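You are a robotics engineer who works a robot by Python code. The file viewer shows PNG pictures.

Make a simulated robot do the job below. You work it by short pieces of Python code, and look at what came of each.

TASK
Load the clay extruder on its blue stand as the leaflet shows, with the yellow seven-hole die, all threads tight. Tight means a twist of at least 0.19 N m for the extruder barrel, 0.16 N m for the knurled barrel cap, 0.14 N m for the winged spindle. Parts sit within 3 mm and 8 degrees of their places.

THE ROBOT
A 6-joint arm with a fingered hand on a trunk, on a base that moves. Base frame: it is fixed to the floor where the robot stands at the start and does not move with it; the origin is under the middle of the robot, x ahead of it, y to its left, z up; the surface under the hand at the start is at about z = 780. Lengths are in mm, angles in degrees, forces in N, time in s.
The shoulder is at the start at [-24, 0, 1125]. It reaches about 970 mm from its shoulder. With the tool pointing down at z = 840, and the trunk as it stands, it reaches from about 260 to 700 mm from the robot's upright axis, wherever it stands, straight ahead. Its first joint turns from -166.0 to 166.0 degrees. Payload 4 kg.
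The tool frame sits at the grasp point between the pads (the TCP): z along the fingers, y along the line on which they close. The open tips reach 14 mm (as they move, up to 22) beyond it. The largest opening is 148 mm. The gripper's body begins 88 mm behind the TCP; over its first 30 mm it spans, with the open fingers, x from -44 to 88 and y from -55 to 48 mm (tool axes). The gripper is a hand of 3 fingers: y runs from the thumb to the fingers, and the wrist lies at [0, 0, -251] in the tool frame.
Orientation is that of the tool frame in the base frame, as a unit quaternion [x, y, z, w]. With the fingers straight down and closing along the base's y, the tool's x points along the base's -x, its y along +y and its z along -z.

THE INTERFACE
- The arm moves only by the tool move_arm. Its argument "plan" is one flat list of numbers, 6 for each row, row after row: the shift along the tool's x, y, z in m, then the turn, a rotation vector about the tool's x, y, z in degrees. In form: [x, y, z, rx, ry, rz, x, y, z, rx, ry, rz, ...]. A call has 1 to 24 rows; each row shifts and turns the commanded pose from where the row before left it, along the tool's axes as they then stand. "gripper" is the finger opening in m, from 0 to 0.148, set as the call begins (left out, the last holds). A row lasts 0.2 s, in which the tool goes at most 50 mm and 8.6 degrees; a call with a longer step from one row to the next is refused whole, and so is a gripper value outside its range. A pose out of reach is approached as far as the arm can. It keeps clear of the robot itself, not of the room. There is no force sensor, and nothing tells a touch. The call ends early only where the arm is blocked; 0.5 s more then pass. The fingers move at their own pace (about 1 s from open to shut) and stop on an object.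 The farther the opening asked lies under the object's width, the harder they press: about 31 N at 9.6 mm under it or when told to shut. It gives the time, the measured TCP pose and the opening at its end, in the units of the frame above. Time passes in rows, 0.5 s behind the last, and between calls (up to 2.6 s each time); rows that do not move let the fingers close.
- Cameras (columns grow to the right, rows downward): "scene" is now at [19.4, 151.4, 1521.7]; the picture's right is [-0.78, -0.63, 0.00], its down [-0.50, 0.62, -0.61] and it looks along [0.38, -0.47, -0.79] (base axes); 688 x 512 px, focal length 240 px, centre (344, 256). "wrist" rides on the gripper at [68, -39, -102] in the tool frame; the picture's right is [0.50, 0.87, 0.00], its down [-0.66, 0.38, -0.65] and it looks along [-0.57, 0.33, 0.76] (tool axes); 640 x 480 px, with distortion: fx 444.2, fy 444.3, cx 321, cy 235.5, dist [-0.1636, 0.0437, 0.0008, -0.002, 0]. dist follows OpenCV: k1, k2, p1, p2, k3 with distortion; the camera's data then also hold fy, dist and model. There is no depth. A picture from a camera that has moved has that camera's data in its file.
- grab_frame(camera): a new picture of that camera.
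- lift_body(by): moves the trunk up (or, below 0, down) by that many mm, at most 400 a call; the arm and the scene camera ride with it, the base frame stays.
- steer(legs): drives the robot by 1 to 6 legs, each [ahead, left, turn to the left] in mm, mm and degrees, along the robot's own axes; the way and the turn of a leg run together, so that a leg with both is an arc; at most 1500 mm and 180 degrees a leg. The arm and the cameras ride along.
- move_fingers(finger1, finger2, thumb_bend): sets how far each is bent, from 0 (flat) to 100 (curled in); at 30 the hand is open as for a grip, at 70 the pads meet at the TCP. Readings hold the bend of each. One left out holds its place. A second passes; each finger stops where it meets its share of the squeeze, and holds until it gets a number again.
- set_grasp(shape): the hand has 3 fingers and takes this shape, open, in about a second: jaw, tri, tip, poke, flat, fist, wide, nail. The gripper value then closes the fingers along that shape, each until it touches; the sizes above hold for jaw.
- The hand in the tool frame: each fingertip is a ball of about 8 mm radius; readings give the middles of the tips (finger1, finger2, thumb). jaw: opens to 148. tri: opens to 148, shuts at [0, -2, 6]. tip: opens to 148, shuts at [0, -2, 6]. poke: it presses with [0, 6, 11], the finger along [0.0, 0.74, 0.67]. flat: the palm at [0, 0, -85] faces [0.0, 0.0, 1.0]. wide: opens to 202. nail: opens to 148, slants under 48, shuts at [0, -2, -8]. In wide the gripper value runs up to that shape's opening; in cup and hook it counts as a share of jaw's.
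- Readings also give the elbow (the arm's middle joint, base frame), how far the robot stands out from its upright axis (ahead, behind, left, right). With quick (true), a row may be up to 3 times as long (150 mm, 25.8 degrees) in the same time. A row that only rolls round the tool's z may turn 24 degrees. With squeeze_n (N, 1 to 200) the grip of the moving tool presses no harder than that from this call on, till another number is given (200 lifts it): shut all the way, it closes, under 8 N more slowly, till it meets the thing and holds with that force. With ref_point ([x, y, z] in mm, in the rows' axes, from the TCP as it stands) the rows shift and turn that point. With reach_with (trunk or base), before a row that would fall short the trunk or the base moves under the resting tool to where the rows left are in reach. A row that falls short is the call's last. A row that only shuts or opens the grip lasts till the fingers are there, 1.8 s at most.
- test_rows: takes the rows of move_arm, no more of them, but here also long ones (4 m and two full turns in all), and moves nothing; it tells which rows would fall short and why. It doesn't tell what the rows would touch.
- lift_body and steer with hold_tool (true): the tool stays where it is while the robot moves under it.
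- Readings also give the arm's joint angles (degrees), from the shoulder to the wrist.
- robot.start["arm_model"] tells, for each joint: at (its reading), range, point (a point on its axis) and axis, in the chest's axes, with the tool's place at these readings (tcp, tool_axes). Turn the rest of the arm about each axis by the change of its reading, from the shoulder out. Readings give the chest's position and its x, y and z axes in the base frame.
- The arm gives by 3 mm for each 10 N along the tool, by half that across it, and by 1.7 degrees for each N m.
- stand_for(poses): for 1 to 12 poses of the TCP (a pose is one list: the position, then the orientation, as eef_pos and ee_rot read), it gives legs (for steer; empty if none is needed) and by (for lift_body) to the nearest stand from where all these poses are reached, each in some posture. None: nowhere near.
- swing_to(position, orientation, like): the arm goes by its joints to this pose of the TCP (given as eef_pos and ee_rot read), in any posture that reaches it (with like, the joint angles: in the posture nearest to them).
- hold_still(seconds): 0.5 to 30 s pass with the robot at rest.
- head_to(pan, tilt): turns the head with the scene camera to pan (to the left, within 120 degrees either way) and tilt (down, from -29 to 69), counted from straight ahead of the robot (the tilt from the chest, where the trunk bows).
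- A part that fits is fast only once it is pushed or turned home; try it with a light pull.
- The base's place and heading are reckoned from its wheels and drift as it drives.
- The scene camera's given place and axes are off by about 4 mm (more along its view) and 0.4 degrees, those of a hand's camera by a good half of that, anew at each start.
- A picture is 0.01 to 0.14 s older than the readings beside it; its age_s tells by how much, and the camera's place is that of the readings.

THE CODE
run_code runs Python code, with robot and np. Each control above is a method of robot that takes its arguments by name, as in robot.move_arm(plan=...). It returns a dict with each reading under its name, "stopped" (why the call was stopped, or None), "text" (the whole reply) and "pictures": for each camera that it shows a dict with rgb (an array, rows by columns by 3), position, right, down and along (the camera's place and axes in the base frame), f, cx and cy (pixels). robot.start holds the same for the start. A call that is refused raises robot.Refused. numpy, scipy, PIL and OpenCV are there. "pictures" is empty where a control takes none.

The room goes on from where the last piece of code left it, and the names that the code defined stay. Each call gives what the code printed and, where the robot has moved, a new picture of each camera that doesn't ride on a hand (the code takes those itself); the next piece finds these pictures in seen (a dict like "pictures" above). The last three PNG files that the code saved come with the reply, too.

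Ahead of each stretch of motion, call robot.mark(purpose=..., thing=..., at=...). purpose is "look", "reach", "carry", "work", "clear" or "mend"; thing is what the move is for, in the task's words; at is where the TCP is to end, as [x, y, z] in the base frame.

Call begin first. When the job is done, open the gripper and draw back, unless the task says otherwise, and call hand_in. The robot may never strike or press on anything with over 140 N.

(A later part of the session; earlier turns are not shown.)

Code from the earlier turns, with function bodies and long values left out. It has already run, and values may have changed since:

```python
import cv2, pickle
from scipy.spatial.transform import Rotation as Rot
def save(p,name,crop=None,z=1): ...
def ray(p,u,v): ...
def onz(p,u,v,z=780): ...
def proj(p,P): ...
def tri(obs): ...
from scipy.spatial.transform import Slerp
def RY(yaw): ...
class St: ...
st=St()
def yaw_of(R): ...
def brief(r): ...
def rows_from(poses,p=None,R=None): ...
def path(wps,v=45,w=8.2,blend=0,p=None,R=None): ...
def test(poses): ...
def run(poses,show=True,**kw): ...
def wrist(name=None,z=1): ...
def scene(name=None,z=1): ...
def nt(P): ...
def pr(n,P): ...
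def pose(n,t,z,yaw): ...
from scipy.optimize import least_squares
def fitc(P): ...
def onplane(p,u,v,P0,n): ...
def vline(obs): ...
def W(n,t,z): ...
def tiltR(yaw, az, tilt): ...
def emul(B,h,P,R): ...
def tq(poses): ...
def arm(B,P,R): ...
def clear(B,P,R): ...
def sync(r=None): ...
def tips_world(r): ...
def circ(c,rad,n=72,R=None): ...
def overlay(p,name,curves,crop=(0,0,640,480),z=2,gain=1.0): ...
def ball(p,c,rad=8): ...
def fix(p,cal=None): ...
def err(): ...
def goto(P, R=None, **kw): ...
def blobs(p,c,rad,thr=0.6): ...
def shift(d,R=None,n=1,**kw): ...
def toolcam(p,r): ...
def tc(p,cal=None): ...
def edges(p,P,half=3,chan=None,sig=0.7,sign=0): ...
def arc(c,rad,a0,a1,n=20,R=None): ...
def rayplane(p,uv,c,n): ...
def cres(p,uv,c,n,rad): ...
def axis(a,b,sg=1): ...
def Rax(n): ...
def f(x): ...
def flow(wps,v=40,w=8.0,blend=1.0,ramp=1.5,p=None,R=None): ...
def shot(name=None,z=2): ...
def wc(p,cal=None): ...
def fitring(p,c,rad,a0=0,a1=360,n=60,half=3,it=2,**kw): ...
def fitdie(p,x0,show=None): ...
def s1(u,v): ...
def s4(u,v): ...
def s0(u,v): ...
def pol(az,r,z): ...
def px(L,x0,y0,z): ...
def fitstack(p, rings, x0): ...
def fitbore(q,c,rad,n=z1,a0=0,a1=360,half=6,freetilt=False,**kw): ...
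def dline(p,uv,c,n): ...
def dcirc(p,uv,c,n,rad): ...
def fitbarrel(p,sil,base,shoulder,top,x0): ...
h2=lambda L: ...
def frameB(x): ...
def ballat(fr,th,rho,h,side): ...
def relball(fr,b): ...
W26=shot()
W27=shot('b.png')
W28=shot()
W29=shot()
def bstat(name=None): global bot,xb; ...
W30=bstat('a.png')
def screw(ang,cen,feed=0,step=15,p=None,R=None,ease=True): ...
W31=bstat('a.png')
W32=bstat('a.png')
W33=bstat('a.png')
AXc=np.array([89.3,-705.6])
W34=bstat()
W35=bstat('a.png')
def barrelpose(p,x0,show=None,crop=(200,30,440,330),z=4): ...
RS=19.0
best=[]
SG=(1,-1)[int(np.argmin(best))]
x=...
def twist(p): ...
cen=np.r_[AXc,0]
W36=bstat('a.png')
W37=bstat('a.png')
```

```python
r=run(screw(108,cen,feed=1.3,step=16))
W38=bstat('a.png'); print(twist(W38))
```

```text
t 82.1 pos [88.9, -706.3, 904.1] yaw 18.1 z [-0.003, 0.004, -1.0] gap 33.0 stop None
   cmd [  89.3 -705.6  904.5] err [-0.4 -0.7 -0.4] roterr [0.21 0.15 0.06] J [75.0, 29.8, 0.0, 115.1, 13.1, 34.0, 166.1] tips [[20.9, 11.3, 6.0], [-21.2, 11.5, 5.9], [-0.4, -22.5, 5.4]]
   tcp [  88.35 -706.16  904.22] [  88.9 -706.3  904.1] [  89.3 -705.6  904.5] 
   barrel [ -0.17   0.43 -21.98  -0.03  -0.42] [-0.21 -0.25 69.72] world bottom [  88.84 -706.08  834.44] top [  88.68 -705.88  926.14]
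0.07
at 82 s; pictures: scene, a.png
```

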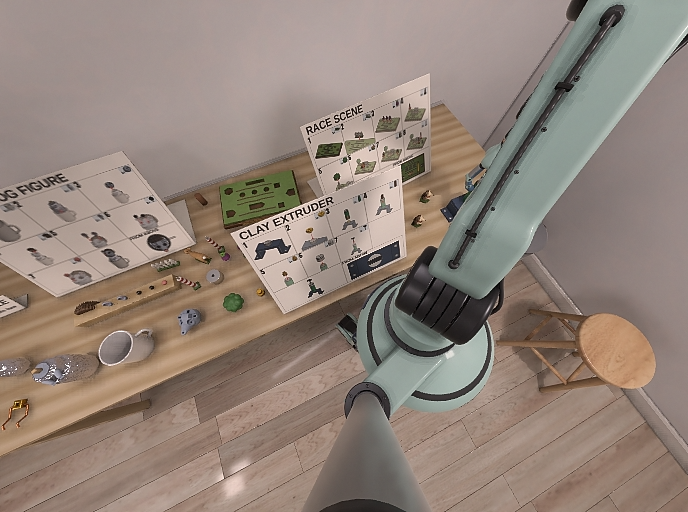

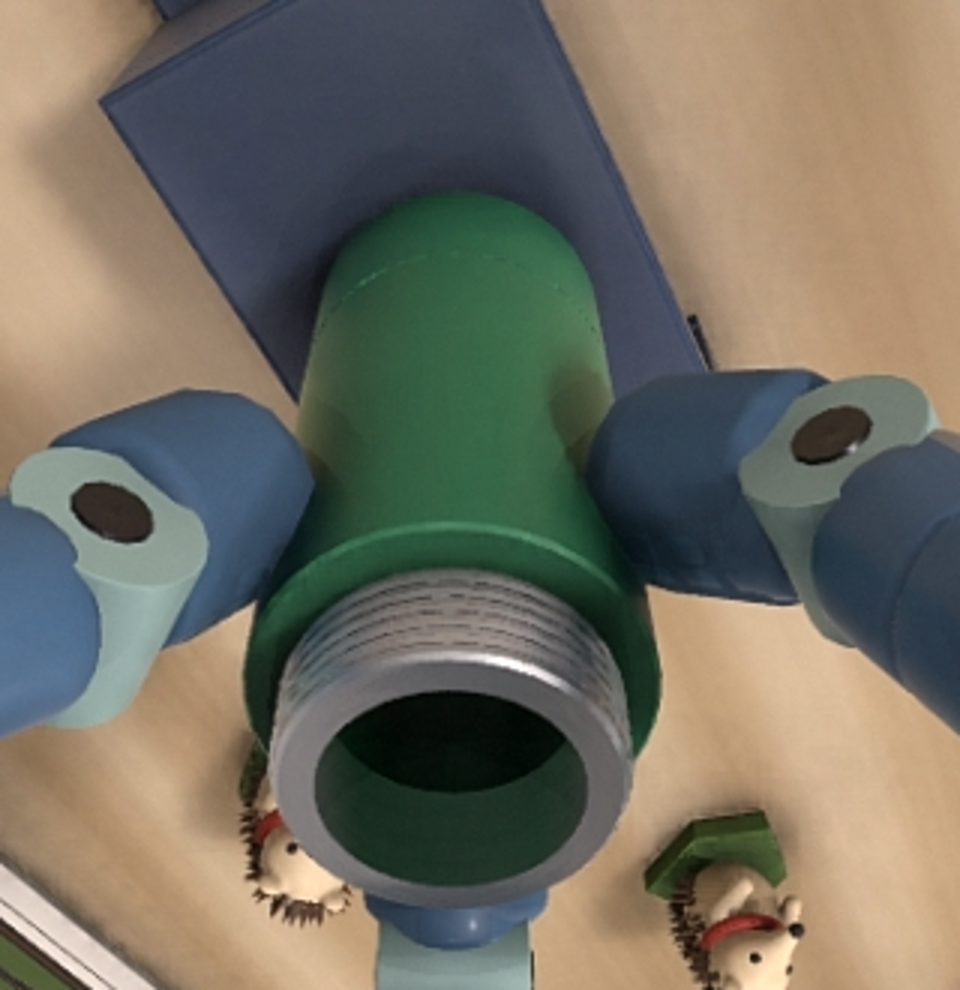

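```python
def rewind(ang,gap,z=None):
    p1=np.r_[AXc,st.p[2] if z is None else z]
    Rv=RY(yaw_of(st.R))
    ps=[(p1,Rv)]+screw(-ang,np.r_[AXc,0],step=23.5,p=p1,R=Rv)
    return run(ps,gripper=gap)
rewind(328,0.054,z=905)
r=run([(st.p,st.R)]*2,gripper=0.0,squeeze_n=15)
W39=bstat(); print(twist(W39))
r=run(screw(120,cen,feed=0.9,step=16))
W40=bstat('a.png'); print(twist(W40))
```

```text
t 87.1 pos [91.1, -707.1, 902.3] yaw -13.8 z [-0.002, 0.002, -1.0] gap 53.9 stop None
   cmd [  89.3 -705.6  905. ] err [ 1.8 -1.5 -2.7] roterr [0.13 0.1  0.22] J [74.9, 29.9, 0.0, 115.0, 13.2, 33.9, -162.1] tips [[30.8, 17.9, 6.2], [-29.9, 17.1, 7.1], [-0.3, -35.2, 5.9]]
t 89.0 pos [91.2, -706.8, 902.2] yaw -13.8 z [-0.002, 0.002, -1.0] gap 33.3 stop None
   cmd [  89.3 -705.6  905. ] err [ 1.9 -1.2 -2.8] roterr [0.13 0.1  0.22] J [74.8, 29.9, 0.0, 115.0, 13.2, 33.9, -162.1] tips [[22.1, 12.9, 5.5], [-19.1, 10.7, 5.2], [-0.5, -23.8, 5.2]]
   tcp [  90.56 -705.11  903.33] [  91.2 -706.8  902.2] [  89.3 -705.6  905. ] 
   barrel [  1.23  -0.6  -22.38  -0.08  -0.33] [ 1.1  -1.14 69.32] world bottom [  89.5  -706.58  833.45] top [  89.55 -706.32  925.15]
0.28
t 91.3 pos [89.0, -707.6, 903.3] yaw -133.9 z [-0.001, 0.002, -1.0] gap 33.8 stop None
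   cmd [  89.3 -705.6  904.1] err [-0.3 -2.  -0.8] roterr [0.11 0.04 0.05] J [75.1, 30.0, 0.0, 115.0, 13.2, 33.7, -42.2] tips [[20.9, 13.1, 4.9], [-20.1, 11.4, 6.0], [-0.5, -23.8, 5.2]]
   tcp [  88.9  -706.76  902.88] [  89.  -707.6  903.3] [  89.3 -705.6  904.1] 
   barrel [  0.31  -0.83 -22.36   0.02  -0.26] [ 0.34 -1.26 69.34] world bottom [  88.19 -706.2   833.75] top [  88.59 -706.34  925.45]
0.16
at 91 s; pictures: scene, a.png
```

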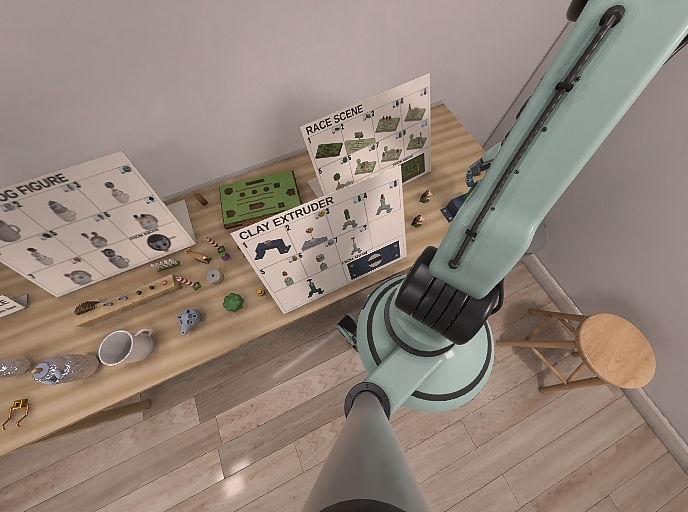

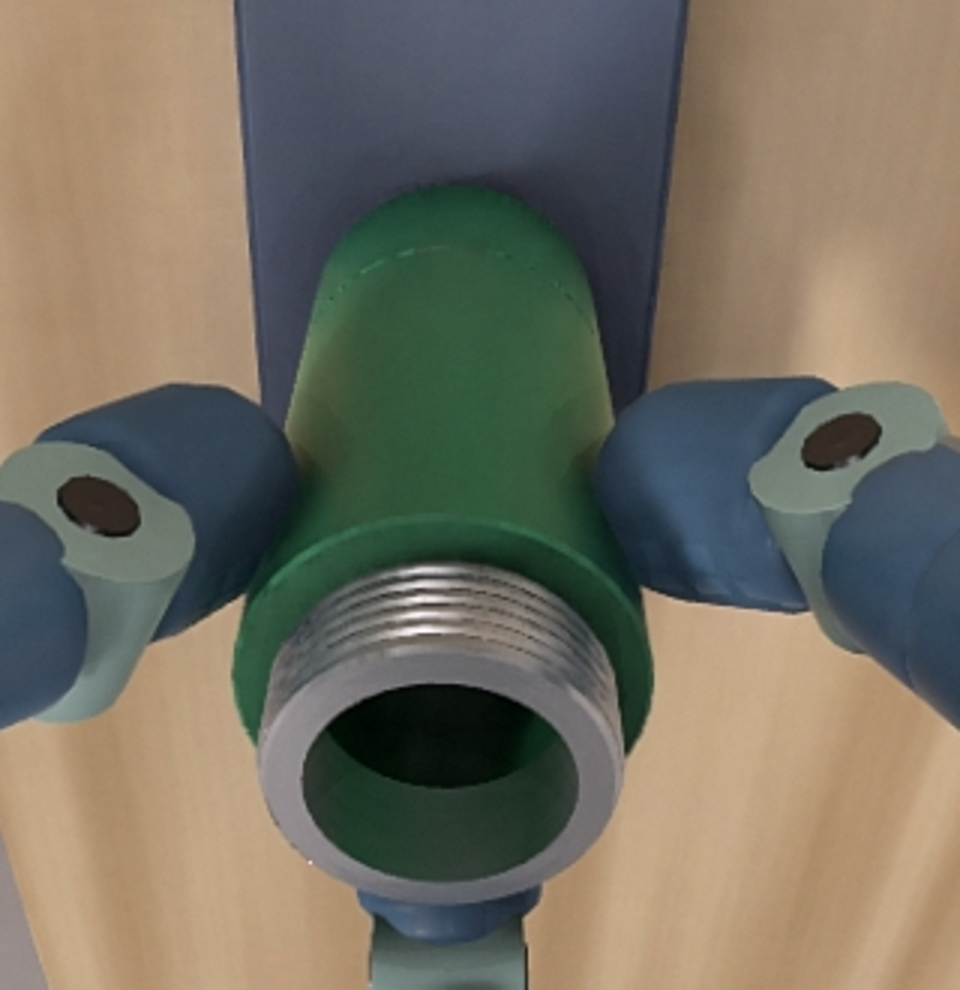

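```python
r=run(screw(104,cen,feed=0.7,step=16))
W41=bstat('a.png'); print(twist(W41))
if twist(W41)<0.6:
    r=run(screw(104,cen,feed=0.7,step=16))
    W42=bstat('b.png'); print(twist(W42))
```

```text
t 93.3 pos [88.0, -705.7, 902.0] yaw 122.2 z [-0.002, 0.001, -1.0] gap 33.4 stop None
   cmd [  89.3 -705.6  903.4] err [-1.3 -0.1 -1.4] roterr [0.06 0.1  0.2 ] J [75.0, 30.0, 0.0, 115.2, 13.0, 33.7, 61.9] tips [[20.9, 13.1, 4.9], [-19.0, 10.9, 5.5], [-0.5, -23.8, 5.2]]
   tcp [  88.09 -705.71  901.17] [  88.  -705.7  902. ] [  89.3 -705.6  903.4] 
   barrel [  0.28  -0.26 -22.62   0.25  -0.37] [ 0.68 -0.86 69.08] world bottom [  88.73 -705.71  832.5 ] top [  88.55 -705.83  924.2 ]
0.31
t 95.3 pos [89.5, -705.9, 901.4] yaw 17.7 z [0.002, 0.002, -1.0] gap 33.4 stop None
   cmd [  89.3 -705.6  902.7] err [ 0.2 -0.3 -1.3] roterr [ 0.13 -0.1  -0.28] J [75.0, 30.1, 0.0, 115.2, 13.6, 33.6, 165.9] tips [[20.9, 13.1, 4.9], [-19.0, 10.9, 5.5], [-0.5, -23.8, 5.2]]
   tcp [  89.52 -704.43  902.25] [  89.5 -705.9  901.4] [  89.3 -705.6  902.7] 
   barrel [  0.39  -0.33 -22.62   0.09  -0.32] [ 0.53 -0.84 69.08] world bottom [  89.38 -705.94  832.74] top [  89.21 -705.66  924.44]
-0.13
at 95 s; pictures: scene, a.png, b.png
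```

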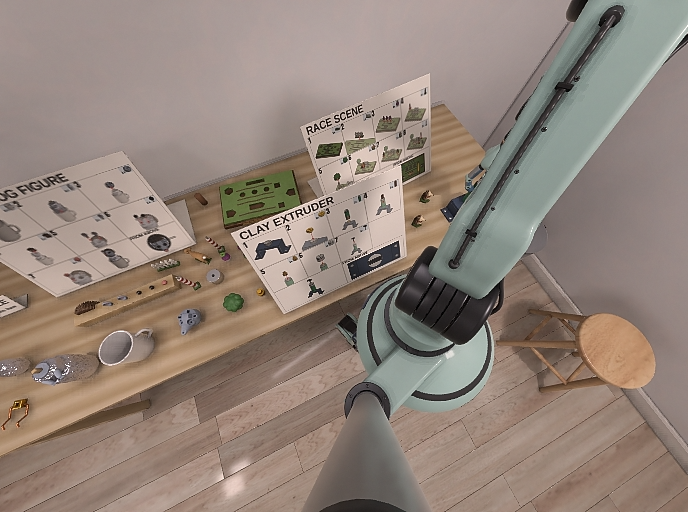

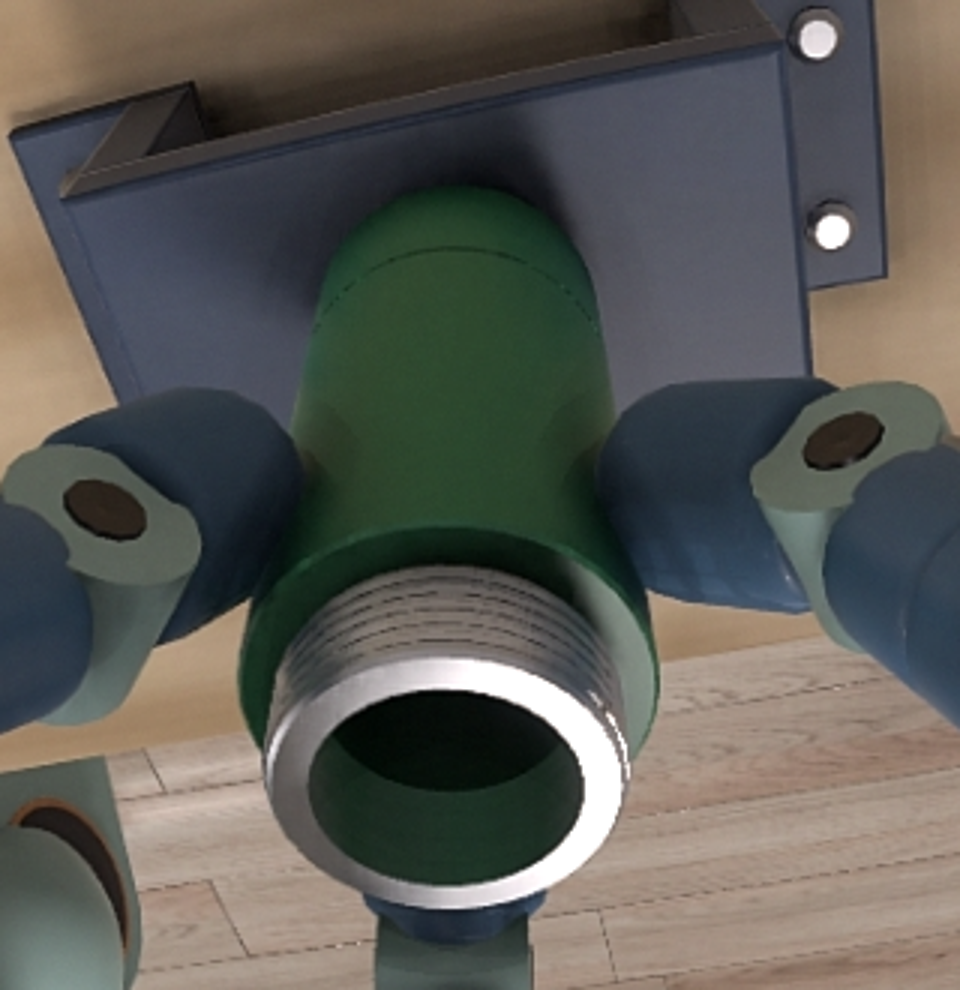

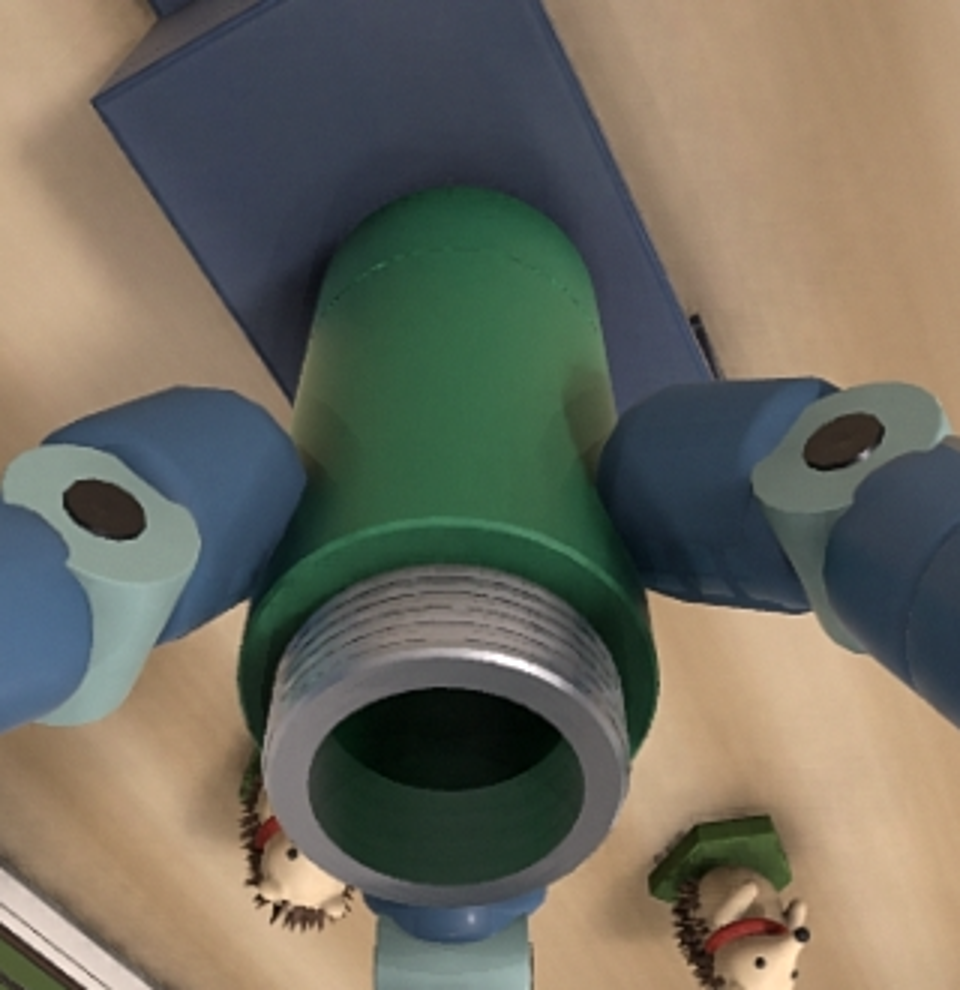

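```python
rewind(328,0.054,z=903.5)
r=run([(st.p,st.R)]*2,gripper=0.0,squeeze_n=15)
W43=bstat(); print(twist(W43))
for i in range(4):
    r=run(screw(82,cen,feed=0.5,step=16))
    W44=bstat('a.png'); print(i,twist(W44))
    if twist(W44)>0.6 or r['stopped']: break
```

```text
t 99.8 pos [87.9, -707.5, 901.9] yaw -13.7 z [0.0, 0.0, -1.0] gap 55.1 stop None
   cmd [  89.3 -705.6  903.5] err [-1.4 -1.9 -1.6] roterr [-0.   -0.    0.33] J [75.2, 30.0, 0.0, 115.2, 13.3, 33.6, -162.7] tips [[29.7, 17.3, 6.1], [-30.7, 18.1, 6.3], [0.3, -35.2, 4.8]]
t 101.9 pos [88.3, -707.1, 901.5] yaw -13.9 z [-0.0, -0.002, -1.0] gap 35.0 stop None
   cmd [  89.3 -705.6  903.5] err [-1.  -1.5 -2. ] roterr [-0.11  0.01  0.11] J [75.1, 30.0, 0.0, 115.2, 13.4, 33.5, -162.4] tips [[20.1, 12.2, 5.2], [-20.6, 11.5, 5.2], [0.1, -23.7, 5.0]]
   tcp [  89.28 -706.23  901.75] [  88.3 -707.1  901.5] [  89.3 -705.6  903.5] 
   barrel [ -0.9    0.18 -22.01  -0.    -0.27] [-0.9  -0.25 69.69] world bottom [  89.72 -707.02  831.93] top [  89.68 -706.74  923.63]
0.25
t 103.7 pos [89.1, -705.8, 901.6] yaw -95.9 z [-0.0, -0.003, -1.0] gap 34.7 stop None
   cmd [  89.3 -705.6  903. ] err [-0.2 -0.2 -1.4] roterr [-0.16  0.01  0.09] J [75.1, 30.0, 0.0, 115.3, 13.4, 33.4, -80.4] tips [[21.2, 9.3, 5.3], [-19.3, 13.3, 5.7], [0.1, -23.7, 5.0]]
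   tcp [  88.84 -706.18  900.59] [  89.1 -705.8  901.6] [  89.3 -705.6  903. ] 
   barrel [ -0.38   0.01 -21.99   0.08  -0.32] [-0.25 -0.49 69.71] world bottom [  88.5  -706.26  831.39] top [  88.93 -706.35  923.09]
0 0.23
t 105.5 pos [90.0, -709.8, 901.7] yaw -177.7 z [-0.002, -0.004, -1.0] gap 33.6 stop None
   cmd [  89.3 -705.6  902.5] err [ 0.7 -4.2 -0.8] roterr [-0.23  0.11  0.29] J [74.9, 30.2, 0.0, 114.9, 13.2, 33.4, 1.6] tips [[12.9, 14.7, 4.4], [-11.7, 17.8, 4.3], [-0.4, -26.2, 5.3]]
   tcp [  90.28 -709.1   901.86] [  90.  -709.8  901.7] [  89.3 -705.6  902.5] 
   barrel [  0.54  -0.14 -23.15  -1.75  -2.82] [-2.26 -4.64 68.39] world bottom [  87.58 -705.32  833.36] top [  90.71 -709.15  924.93]
1 0.46
t 107.4 pos [89.3, -708.8, 900.6] yaw 100.7 z [0.004, -0.001, -1.0] gap 35.0 stop None
   cmd [  89.3 -705.6  902. ] err [ 0.  -3.2 -1.4] roterr [-0.06 -0.25  0.71] J [75.1, 30.2, 0.0, 115.1, 13.6, 33.3, 82.6] tips [[19.2, 11.0, 4.5], [-14.2, 19.1, 5.4], [-0.4, -23.8, 4.9]]
   tcp [  89.14 -706.57  900.81] [  89.3 -708.8  900.6] [  89.3 -705.6  902. ] 
   barrel [ -2.13  -0.81 -22.65  -0.1   -0.15] [-2.29 -1.05 69.05] world bottom [  89.98 -705.19  831.66] top [  89.55 -705.45  923.36]
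2 1.05
at 107 s; pictures: scene, a.png
```

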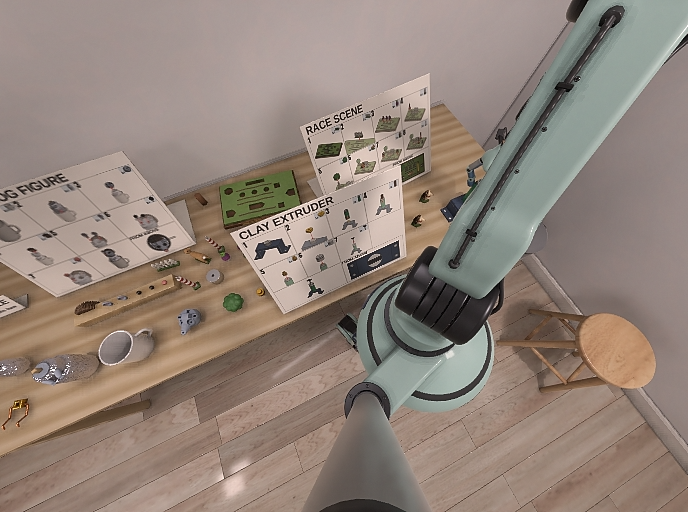

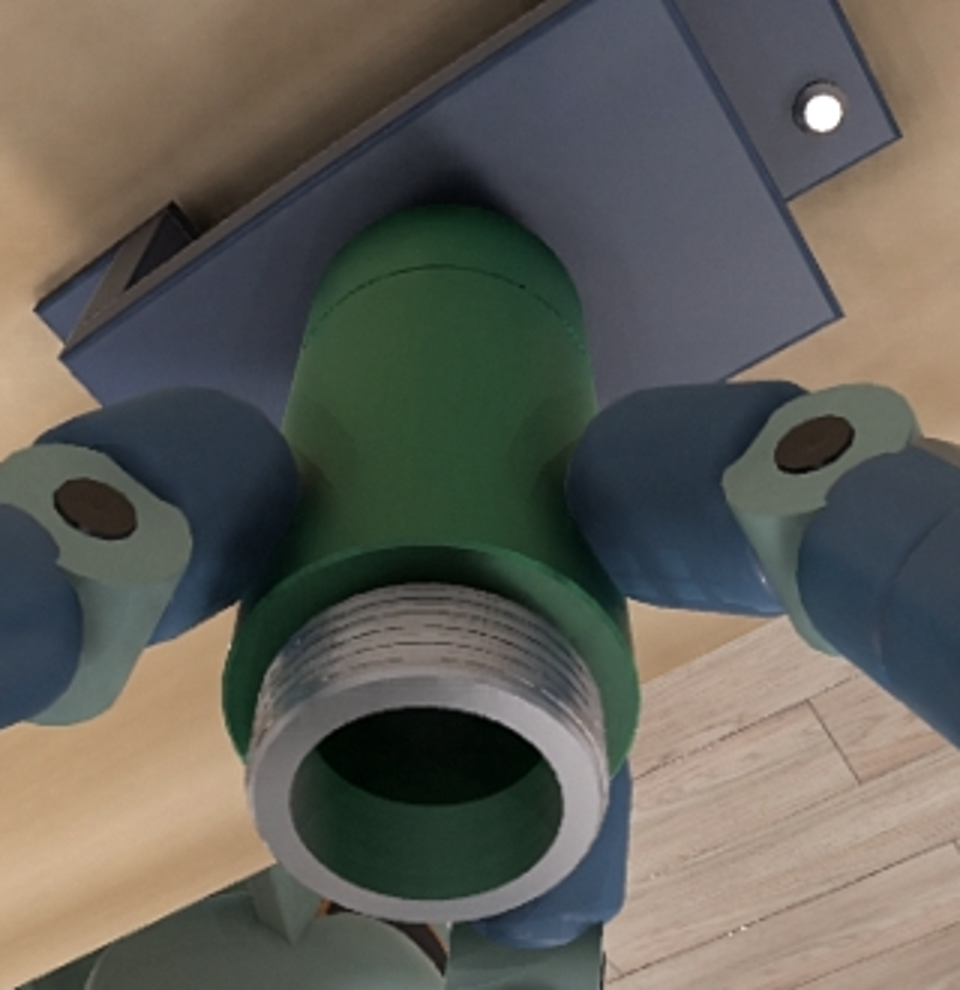

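```python
print(st.last['text'])
robot.mark(purpose='clear',thing='extruder barrel',at=[89,-706,960])
r=run([(st.p,st.R)],gripper=0.056)
W45=bstat('a.png'); print(twist(W45))
def relpose(pa,pb,pts,zs):
    # change of the hand's pose between two pictures, from tracked fixed points at known heights
    ga=cv2.cvtColor(pa['rgb'],cv2.COLOR_RGB2GRAY); gb=cv2.cvtColor(pb['rgb'],cv2.COLOR_RGB2GRAY)
    gb=np.clip(gb*(ga.mean()/gb.mean()),0,255).astype(np.uint8)
    a=np.array(pts,np.float32).reshape(-1,1,2); b,ok,_=cv2.calcOpticalFlowPyrLK(ga,gb,a,None,winSize=(17,17),maxLevel=2); b=b[:,0]
    qa=wc(pa); P=np.array([onz(qa,u,v,z) for (u,v),z in zip(pts,zs)])
    def f(x):
        Z=Rot.from_rotvec(x[3:],degrees=True); q=dict(qa); q['position']=pa['tcp']+x[:3]+Z.apply(qa['position']-pa['tcp'])
        for k in ('right','down','along'): q[k]=Z.apply(qa[k])
        return np.r_[(proj(q,P)-b).ravel(),x[3:5]*0.3]
    o=least_squares(f,np.zeros(6),loss='soft_l1',f_scale=0.2); return o.x,np.median(np.abs(o.fun))
save(W44,'b.png',z=2)
```

```text
time: 107.4
eef_pos: [89.3, -708.8, 900.6]
ee_rot: [0.77, -0.638, 0.002, -0.001]
finger_gap: 35.0
shape: jaw
bend: [63.0, 63.0, 60.0]
fingertips: [[19.2, 11.0, 4.5], [-14.2, 19.1, 5.4], [-0.4, -23.8, 4.9]]
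joint angles: [75.1, 30.2, 0.0, 115.1, 13.6, 33.3, 82.6]
elbow: [65.0, -485.4, 1421.7]
joints allow a turn about the tool's z of: [90.0, -250.0]
trunk travel left (down, up): [-275.0, 42.0]
robot x, y, heading: [-6.9, -271.6, -0.1]
stands out: [260.0, 278.0, 340.0, 520.0]
chest position: [-62.0, -273.5, 1129.5]
chest axes: [[0.9913, -0.0027, -0.1317], [0.0027, 1.0, 0.0004], [0.1317, -0.0007, 0.9913]]
head pan, tilt: [-40.0, 68.8]
t 108.5 pos [89.5, -705.6, 899.7] yaw 100.1 z [0.001, 0.002, -1.0] gap 56.8 stop None
   cmd [  89.3 -705.6  902. ] err [ 0.2  0.  -2.3] roterr [ 0.09 -0.07  0.14] J [75.0, 30.3, 0.0, 115.2, 13.7, 33.4, 83.3] tips [[31.9, 19.0, 5.4], [-31.2, 18.5, 5.6], [-0.3, -35.1, 6.1]]
   tcp [  88.67 -704.84  900.34] [  89.5 -705.6  899.7] [  89.3 -705.6  902. ] 
   barrel [ -0.61   0.8  -23.43   0.06  -0.16] [-0.51  0.55 68.27] world bottom [  88.55 -704.69  831.74] top [  88.16 -704.8   923.44]
0.24
at 109 s; pictures: scene, a.png, b.png
```

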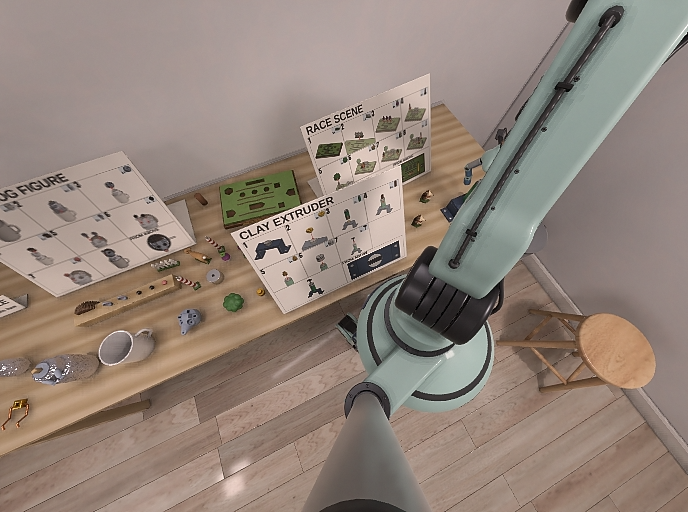

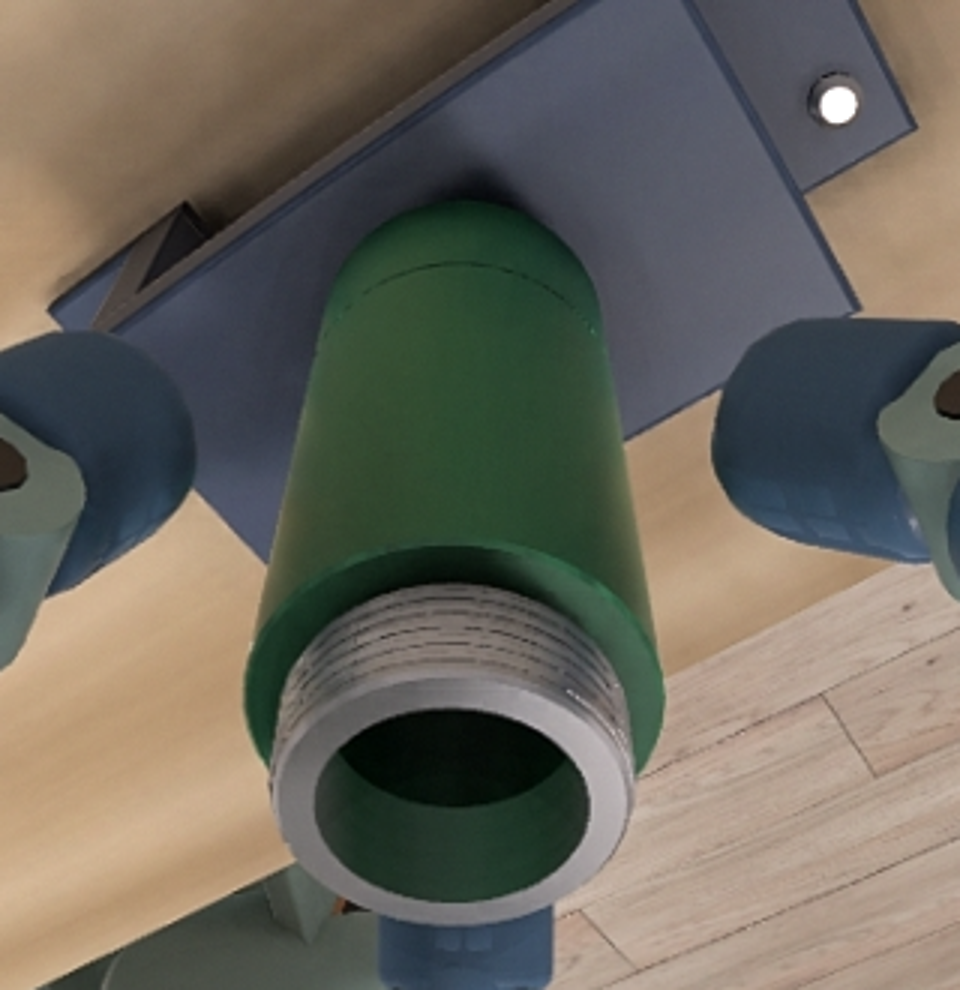

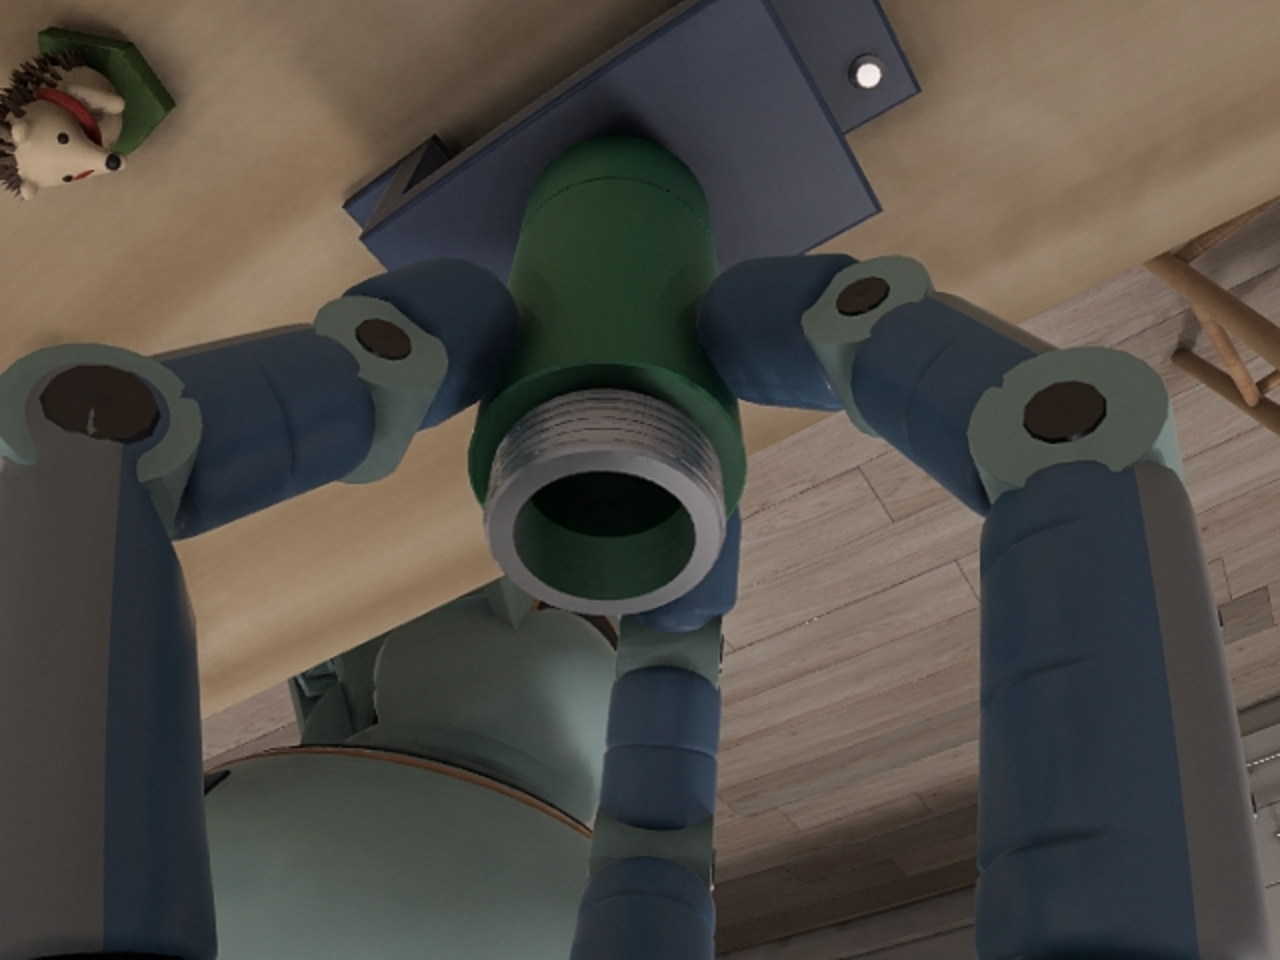

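```python
print(relpose(W44,W45,[(31,69),(57,81),(86,52),(172,104),(218,68),(434,37),(459,46),(439,105),(573,131),(590,180),(431,233)],[810,805,783,783,783,786,783,830,0,0,0]))
def flow(wps,v=40,w=8.0,blend=1.0,ramp=1.5,p=None,R=None,wroll=18):
    p=st.p if p is None else p; R=st.R if R is None else R
    P=[np.array(p,float)]+[np.array(a[0],float) for a in wps]; Rs=[R]+[a[1] for a in wps]
    T=[0]
    for i in range(1,len(P)):
        rv=(Rs[i-1].inv()*Rs[i]).as_rotvec(degrees=True); ww=wroll if np.hypot(*rv[:2])<1e-3 else w
        vv=wps[i-1][2] if len(wps[i-1])>2 else v
        T.append(T[-1]+max(np.linalg.norm(P[i]-P[i-1])/vv,np.linalg.norm(rv)/ww,1e-6))
    T=np.array(T);L=T[-1];n=max(int(np.ceil(L+ramp)),2)
    k=np.arange(n)+0.5; sp=np.minimum(1,np.minimum(k,n-k)/max(ramp,1e-6)); ts=np.cumsum(sp)/sp.sum()*L
    sl=Slerp(T,Rot.concatenate(Rs));P=np.array(P)
    f=lambda t:np.array([np.interp(t,T,P[:,j]) for j in range(3)])
    out=[]
    for t in ts:
        t=min(t,L);h=min(blend,t,L-t)
        q=np.mean([f(t+x) for x in np.linspace(-h,h,9)],axis=0) if h>0 else f(t)
        out.append((q,sl(t)))
    return out
def rowinfo(ps):
    R_=np.array(rows_from(ps)); return len(ps),np.round(np.linalg.norm(R_[:,:3],axis=1)*1000),np.round(R_[:,5],1),np.round(np.linalg.norm(R_[:,3:5],axis=1),1)
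clay=np.array([695.3,-36.5,827.0]); Rc=tiltR(-12,18,20); zc=Rc.apply([0,0,1])
hov=clay+[0,0,-4]-zc*75
ps=flow([(np.r_[AXc,955],RY(-255),22),(pol(-66,465,1075),RY(-215)),(pol(-45,480,1110),RY(-150)),(pol(-15,490,1110),RY(-65)),(pol(4,540,1095),RY(-35)),(pol(14,640,1000),tiltR(-20,14,12)),(hov,Rc,30)],v=47,blend=0.8)
print(rowinfo(ps),hov); test(ps)
```

```text
(array([-6.65, -5.19, -6.26,  3.87, -2.83, -2.1 ]), np.float64(0.9198226863164942))
(29, array([ 7., 21., 25., 38., 46., 44., 42., 46., 46., 45., 45., 46., 46.,
       46., 46., 46., 46., 46., 45., 44., 46., 46., 43., 34., 29., 29.,
       29., 29., 10.]), array([ -0.7,  -2. ,  -2. , -11.6, -13.2, -13.2, -16.2, -16.9, -16.9,
       -16.9, -15.5, -15.5, -15.5, -15.5, -15.5, -11.7,  -7.7,  -7.7,
        -7.7,  -5.5,  -4. ,  -4. ,  -4. ,  -1.9,  -1.5,  -1.5,  -1.5,
        -1.5,  -0.5]), array([0. , 0. , 0. , 0. , 0. , 0. , 0. , 0. , 0. , 0. , 0. , 0. , 0. ,
       0. , 0. , 0. , 0. , 0. , 0. , 2. , 3.2, 3.2, 3.2, 1.8, 1.6, 1.6,
       1.6, 1.6, 0.5])) [670.9  -44.43 893.48]
every row is in reach
fingertips at the last pose, as now bent (base frame): [[645.0, -18.0, 881.0], [704.0, -32.0, 899.0], [665.0, -77.0, 881.0]]
at 109 s; pictures: scene
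```

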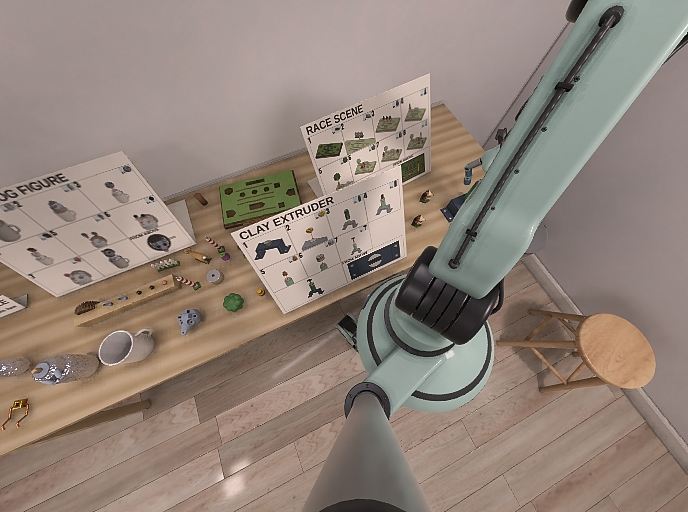

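```python
run(flow([(np.r_[AXc,950],RY(-258),22),(np.r_[AXc+[5,1],985],RY(-250),40)],ramp=0.8),show=False)
robot.mark(purpose='reach',thing='clay slug',at=[695,-36,823])
ps=flow([(pol(-66,465,1075),RY(-215)),(pol(-45,480,1110),RY(-150)),(pol(-15,490,1110),RY(-65)),(pol(4,540,1095),RY(-35)),(pol(14,640,1000),tiltR(-20,14,12)),(hov,Rc,36)],v=48.5,blend=0.8,ramp=1.0,wroll=20)
print(rowinfo(ps)[0])
try: r=run(ps,gripper=0.048)
except robot.Refused as e: print('refused',e)
W46=shot(); print(W46['tcp_cam'],W46['tcp_read'],W46['tcp_cmd'])
overlay(wc(W46),'a.png',[(circ(clay,10.2),'red'),(circ([clay[0],clay[1],781],10.2),'cyan')],z=2,gain=1.4)
```

```text
24
refused row 2 steps farther than a row can; nothing moved
[  93.14 -703.5   985.82] [  93.9 -705.1  986.5] [  94.3 -704.6  985. ]
at 110 s; pictures: scene, a.png
```

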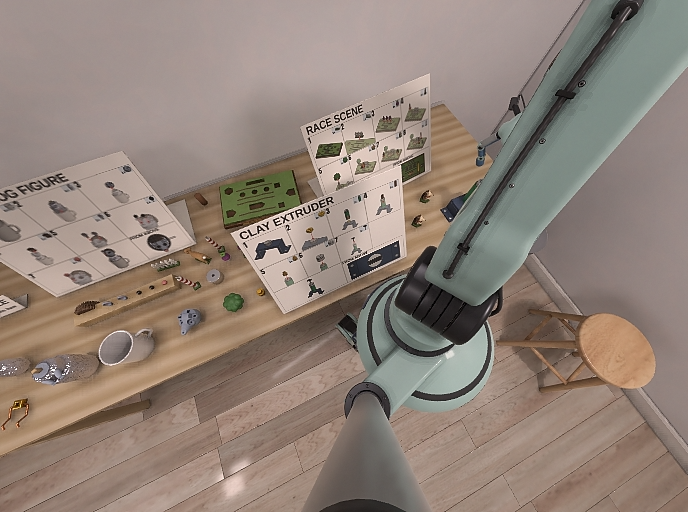

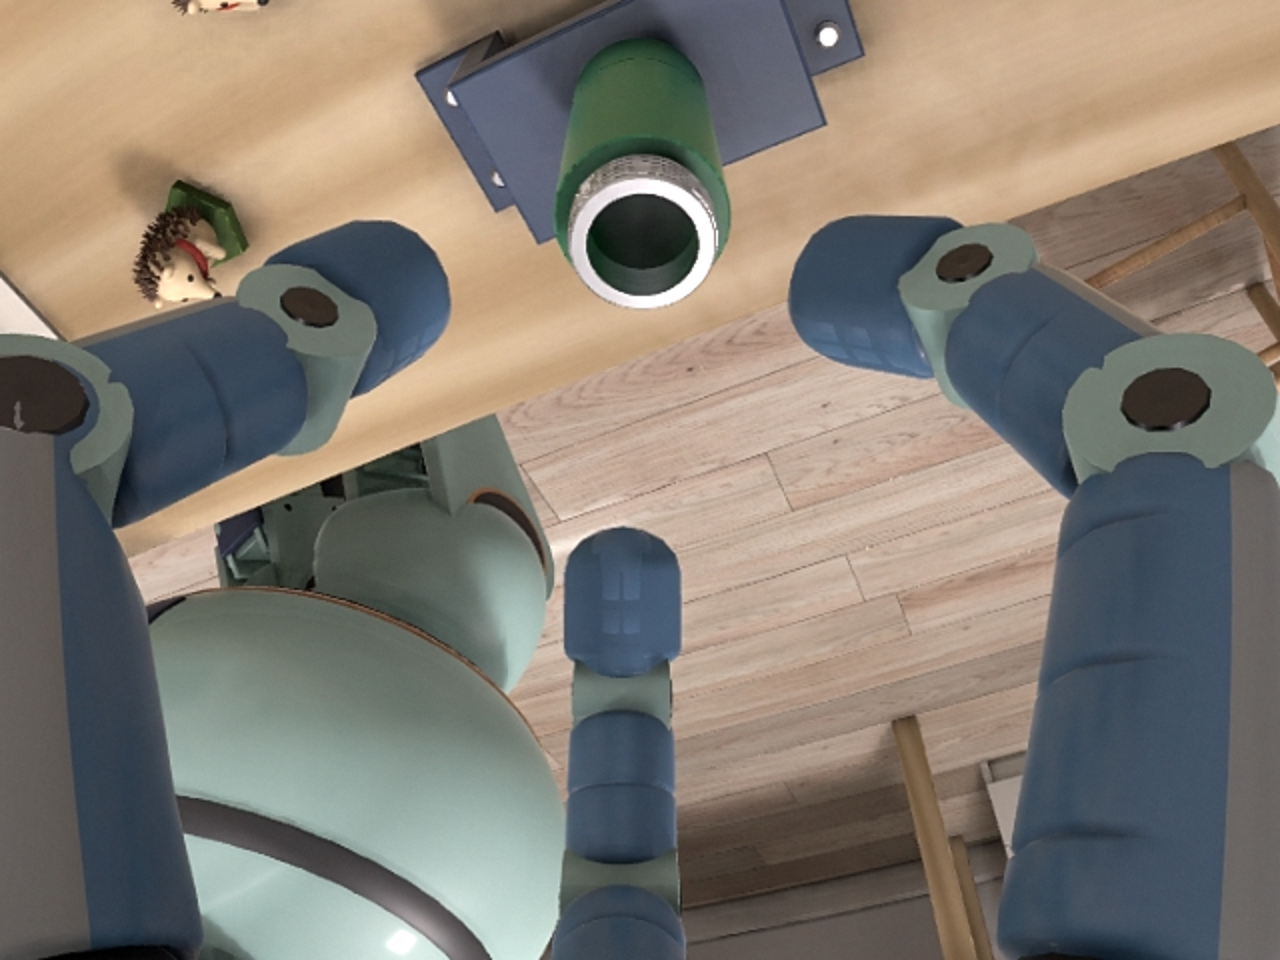

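```python
q=wc(W46); x,m=fitbore(q,np.array([89,-705.6,923.5]),11.54,half=6); print('barrel top',x,m)
r=run(ps,gripper=0.048,quick=True)
W47=shot(); print(W47['tcp_cam'],W47['tcp_read'],W47['tcp_cmd'])
overlay(wc(W47),'a.png',[(circ(clay,10.2),'red'),(circ([clay[0],clay[1],781],10.2),'cyan')],z=2,gain=1.4)
```

```text
barrel top [  88.4  -704.25  922.21    0.      0.  ] 0.026964608639443277
t 115.0 pos [669.6, -44.4, 892.3] yaw -10.6 z [0.32, 0.107, -0.941] gap 48.2 stop None
   cmd [670.9 -44.4 893.5] err [-1.3  0.  -1.2] roterr [ 0.09  0.31 -0.08] J [-18.3, 52.0, 0.0, 63.7, -3.6, 37.4, -57.8] tips [[26.5, 16.2, 6.5], [-27.7, 16.9, 5.8], [0.2, -32.6, 6.2]]
[669.87 -44.54 892.43] [669.6 -44.4 892.3] [670.9  -44.43 893.48]
at 115 s; pictures: scene, a.png
```

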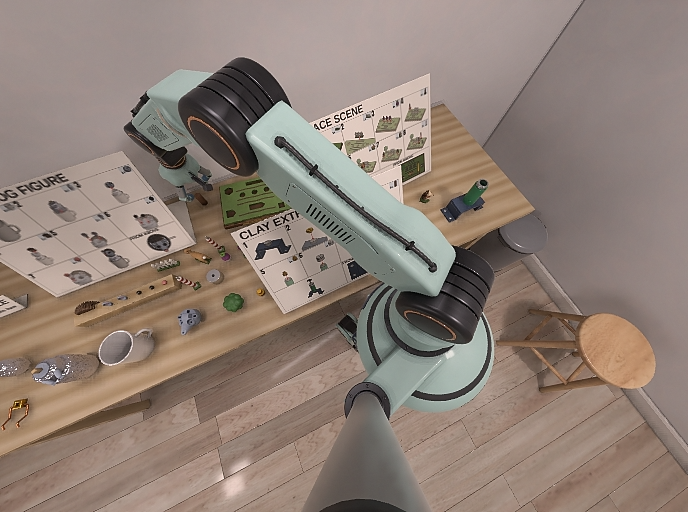

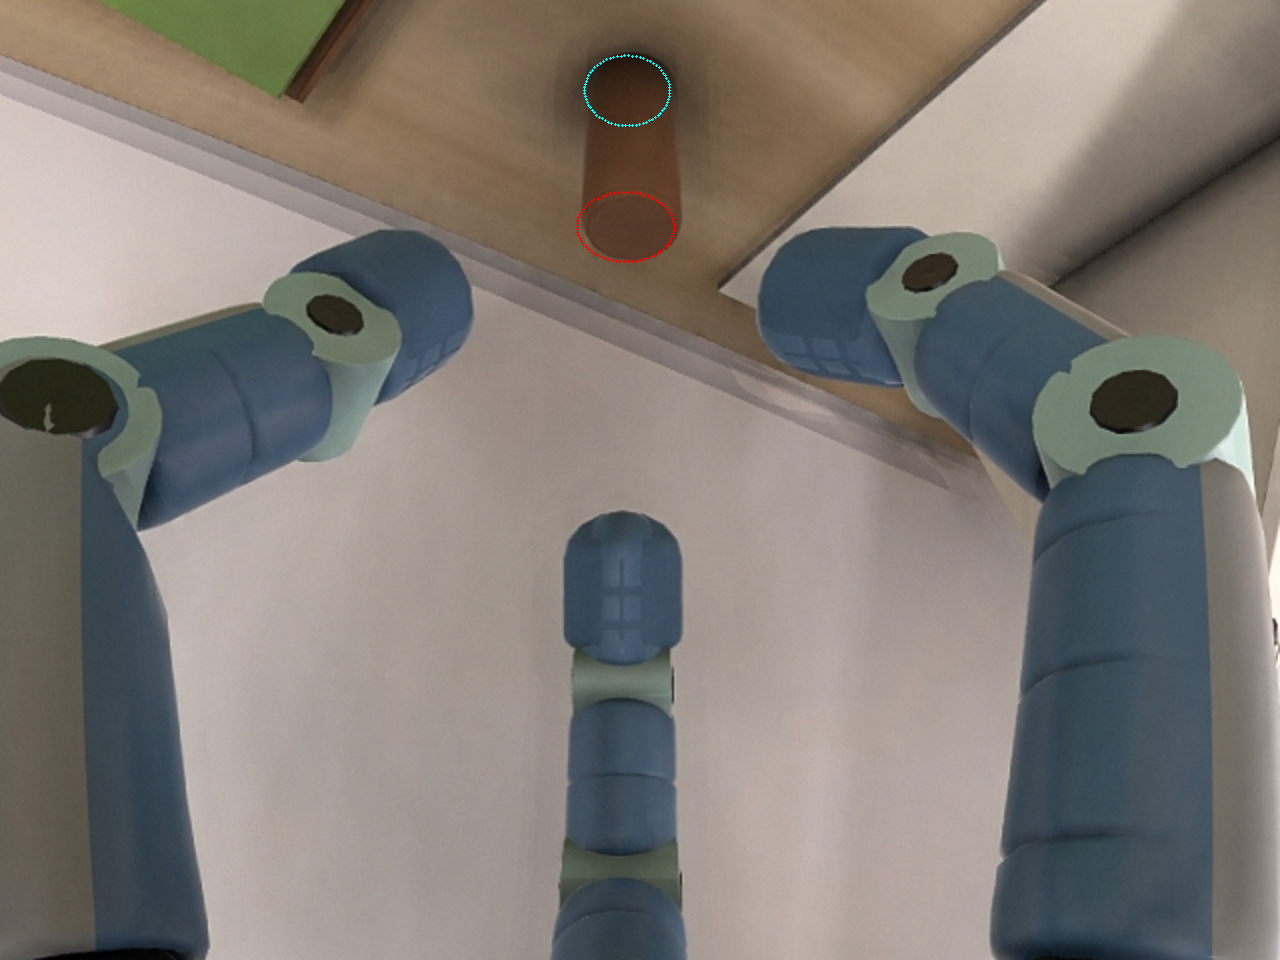

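```python
clay=np.array([694.6,-35.3,827.0])
robot.mark(purpose='reach',thing='clay slug',at=[693,-36,820])
tgt=clay+[0,0,-13]-zc*6
r=run(flow([(tgt+[1.2,0,1.0],Rc)],v=12))
W48=shot(); print(W48['tcp_cam'],W48['tcp_read'],W48['tcp_cmd'])
overlay(wc(W48),'a.png',[(circ(clay,10.2),'red'),(circ([clay[0],clay[1],781],10.2),'cyan')],crop=(160,30,480,330),z=4,gain=1.5)
```

```text
t 117.0 pos [692.4, -35.6, 819.9] yaw -10.7 z [0.323, 0.108, -0.94] gap 48.2 stop None
   cmd [693.8 -35.9 820.6] err [-1.4  0.3 -0.7] roterr [ 0.21  0.18 -0.2 ] J [-18.2, 63.5, 0.0, 52.5, -3.5, 37.1, -57.9] tips [[26.5, 16.2, 6.5], [-27.7, 16.9, 5.8], [0.2, -32.6, 6.2]]
[693.21 -33.31 820.8 ] [692.4 -35.6 819.9] [693.85 -35.93 820.64]
at 117 s; pictures: scene, a.png
```

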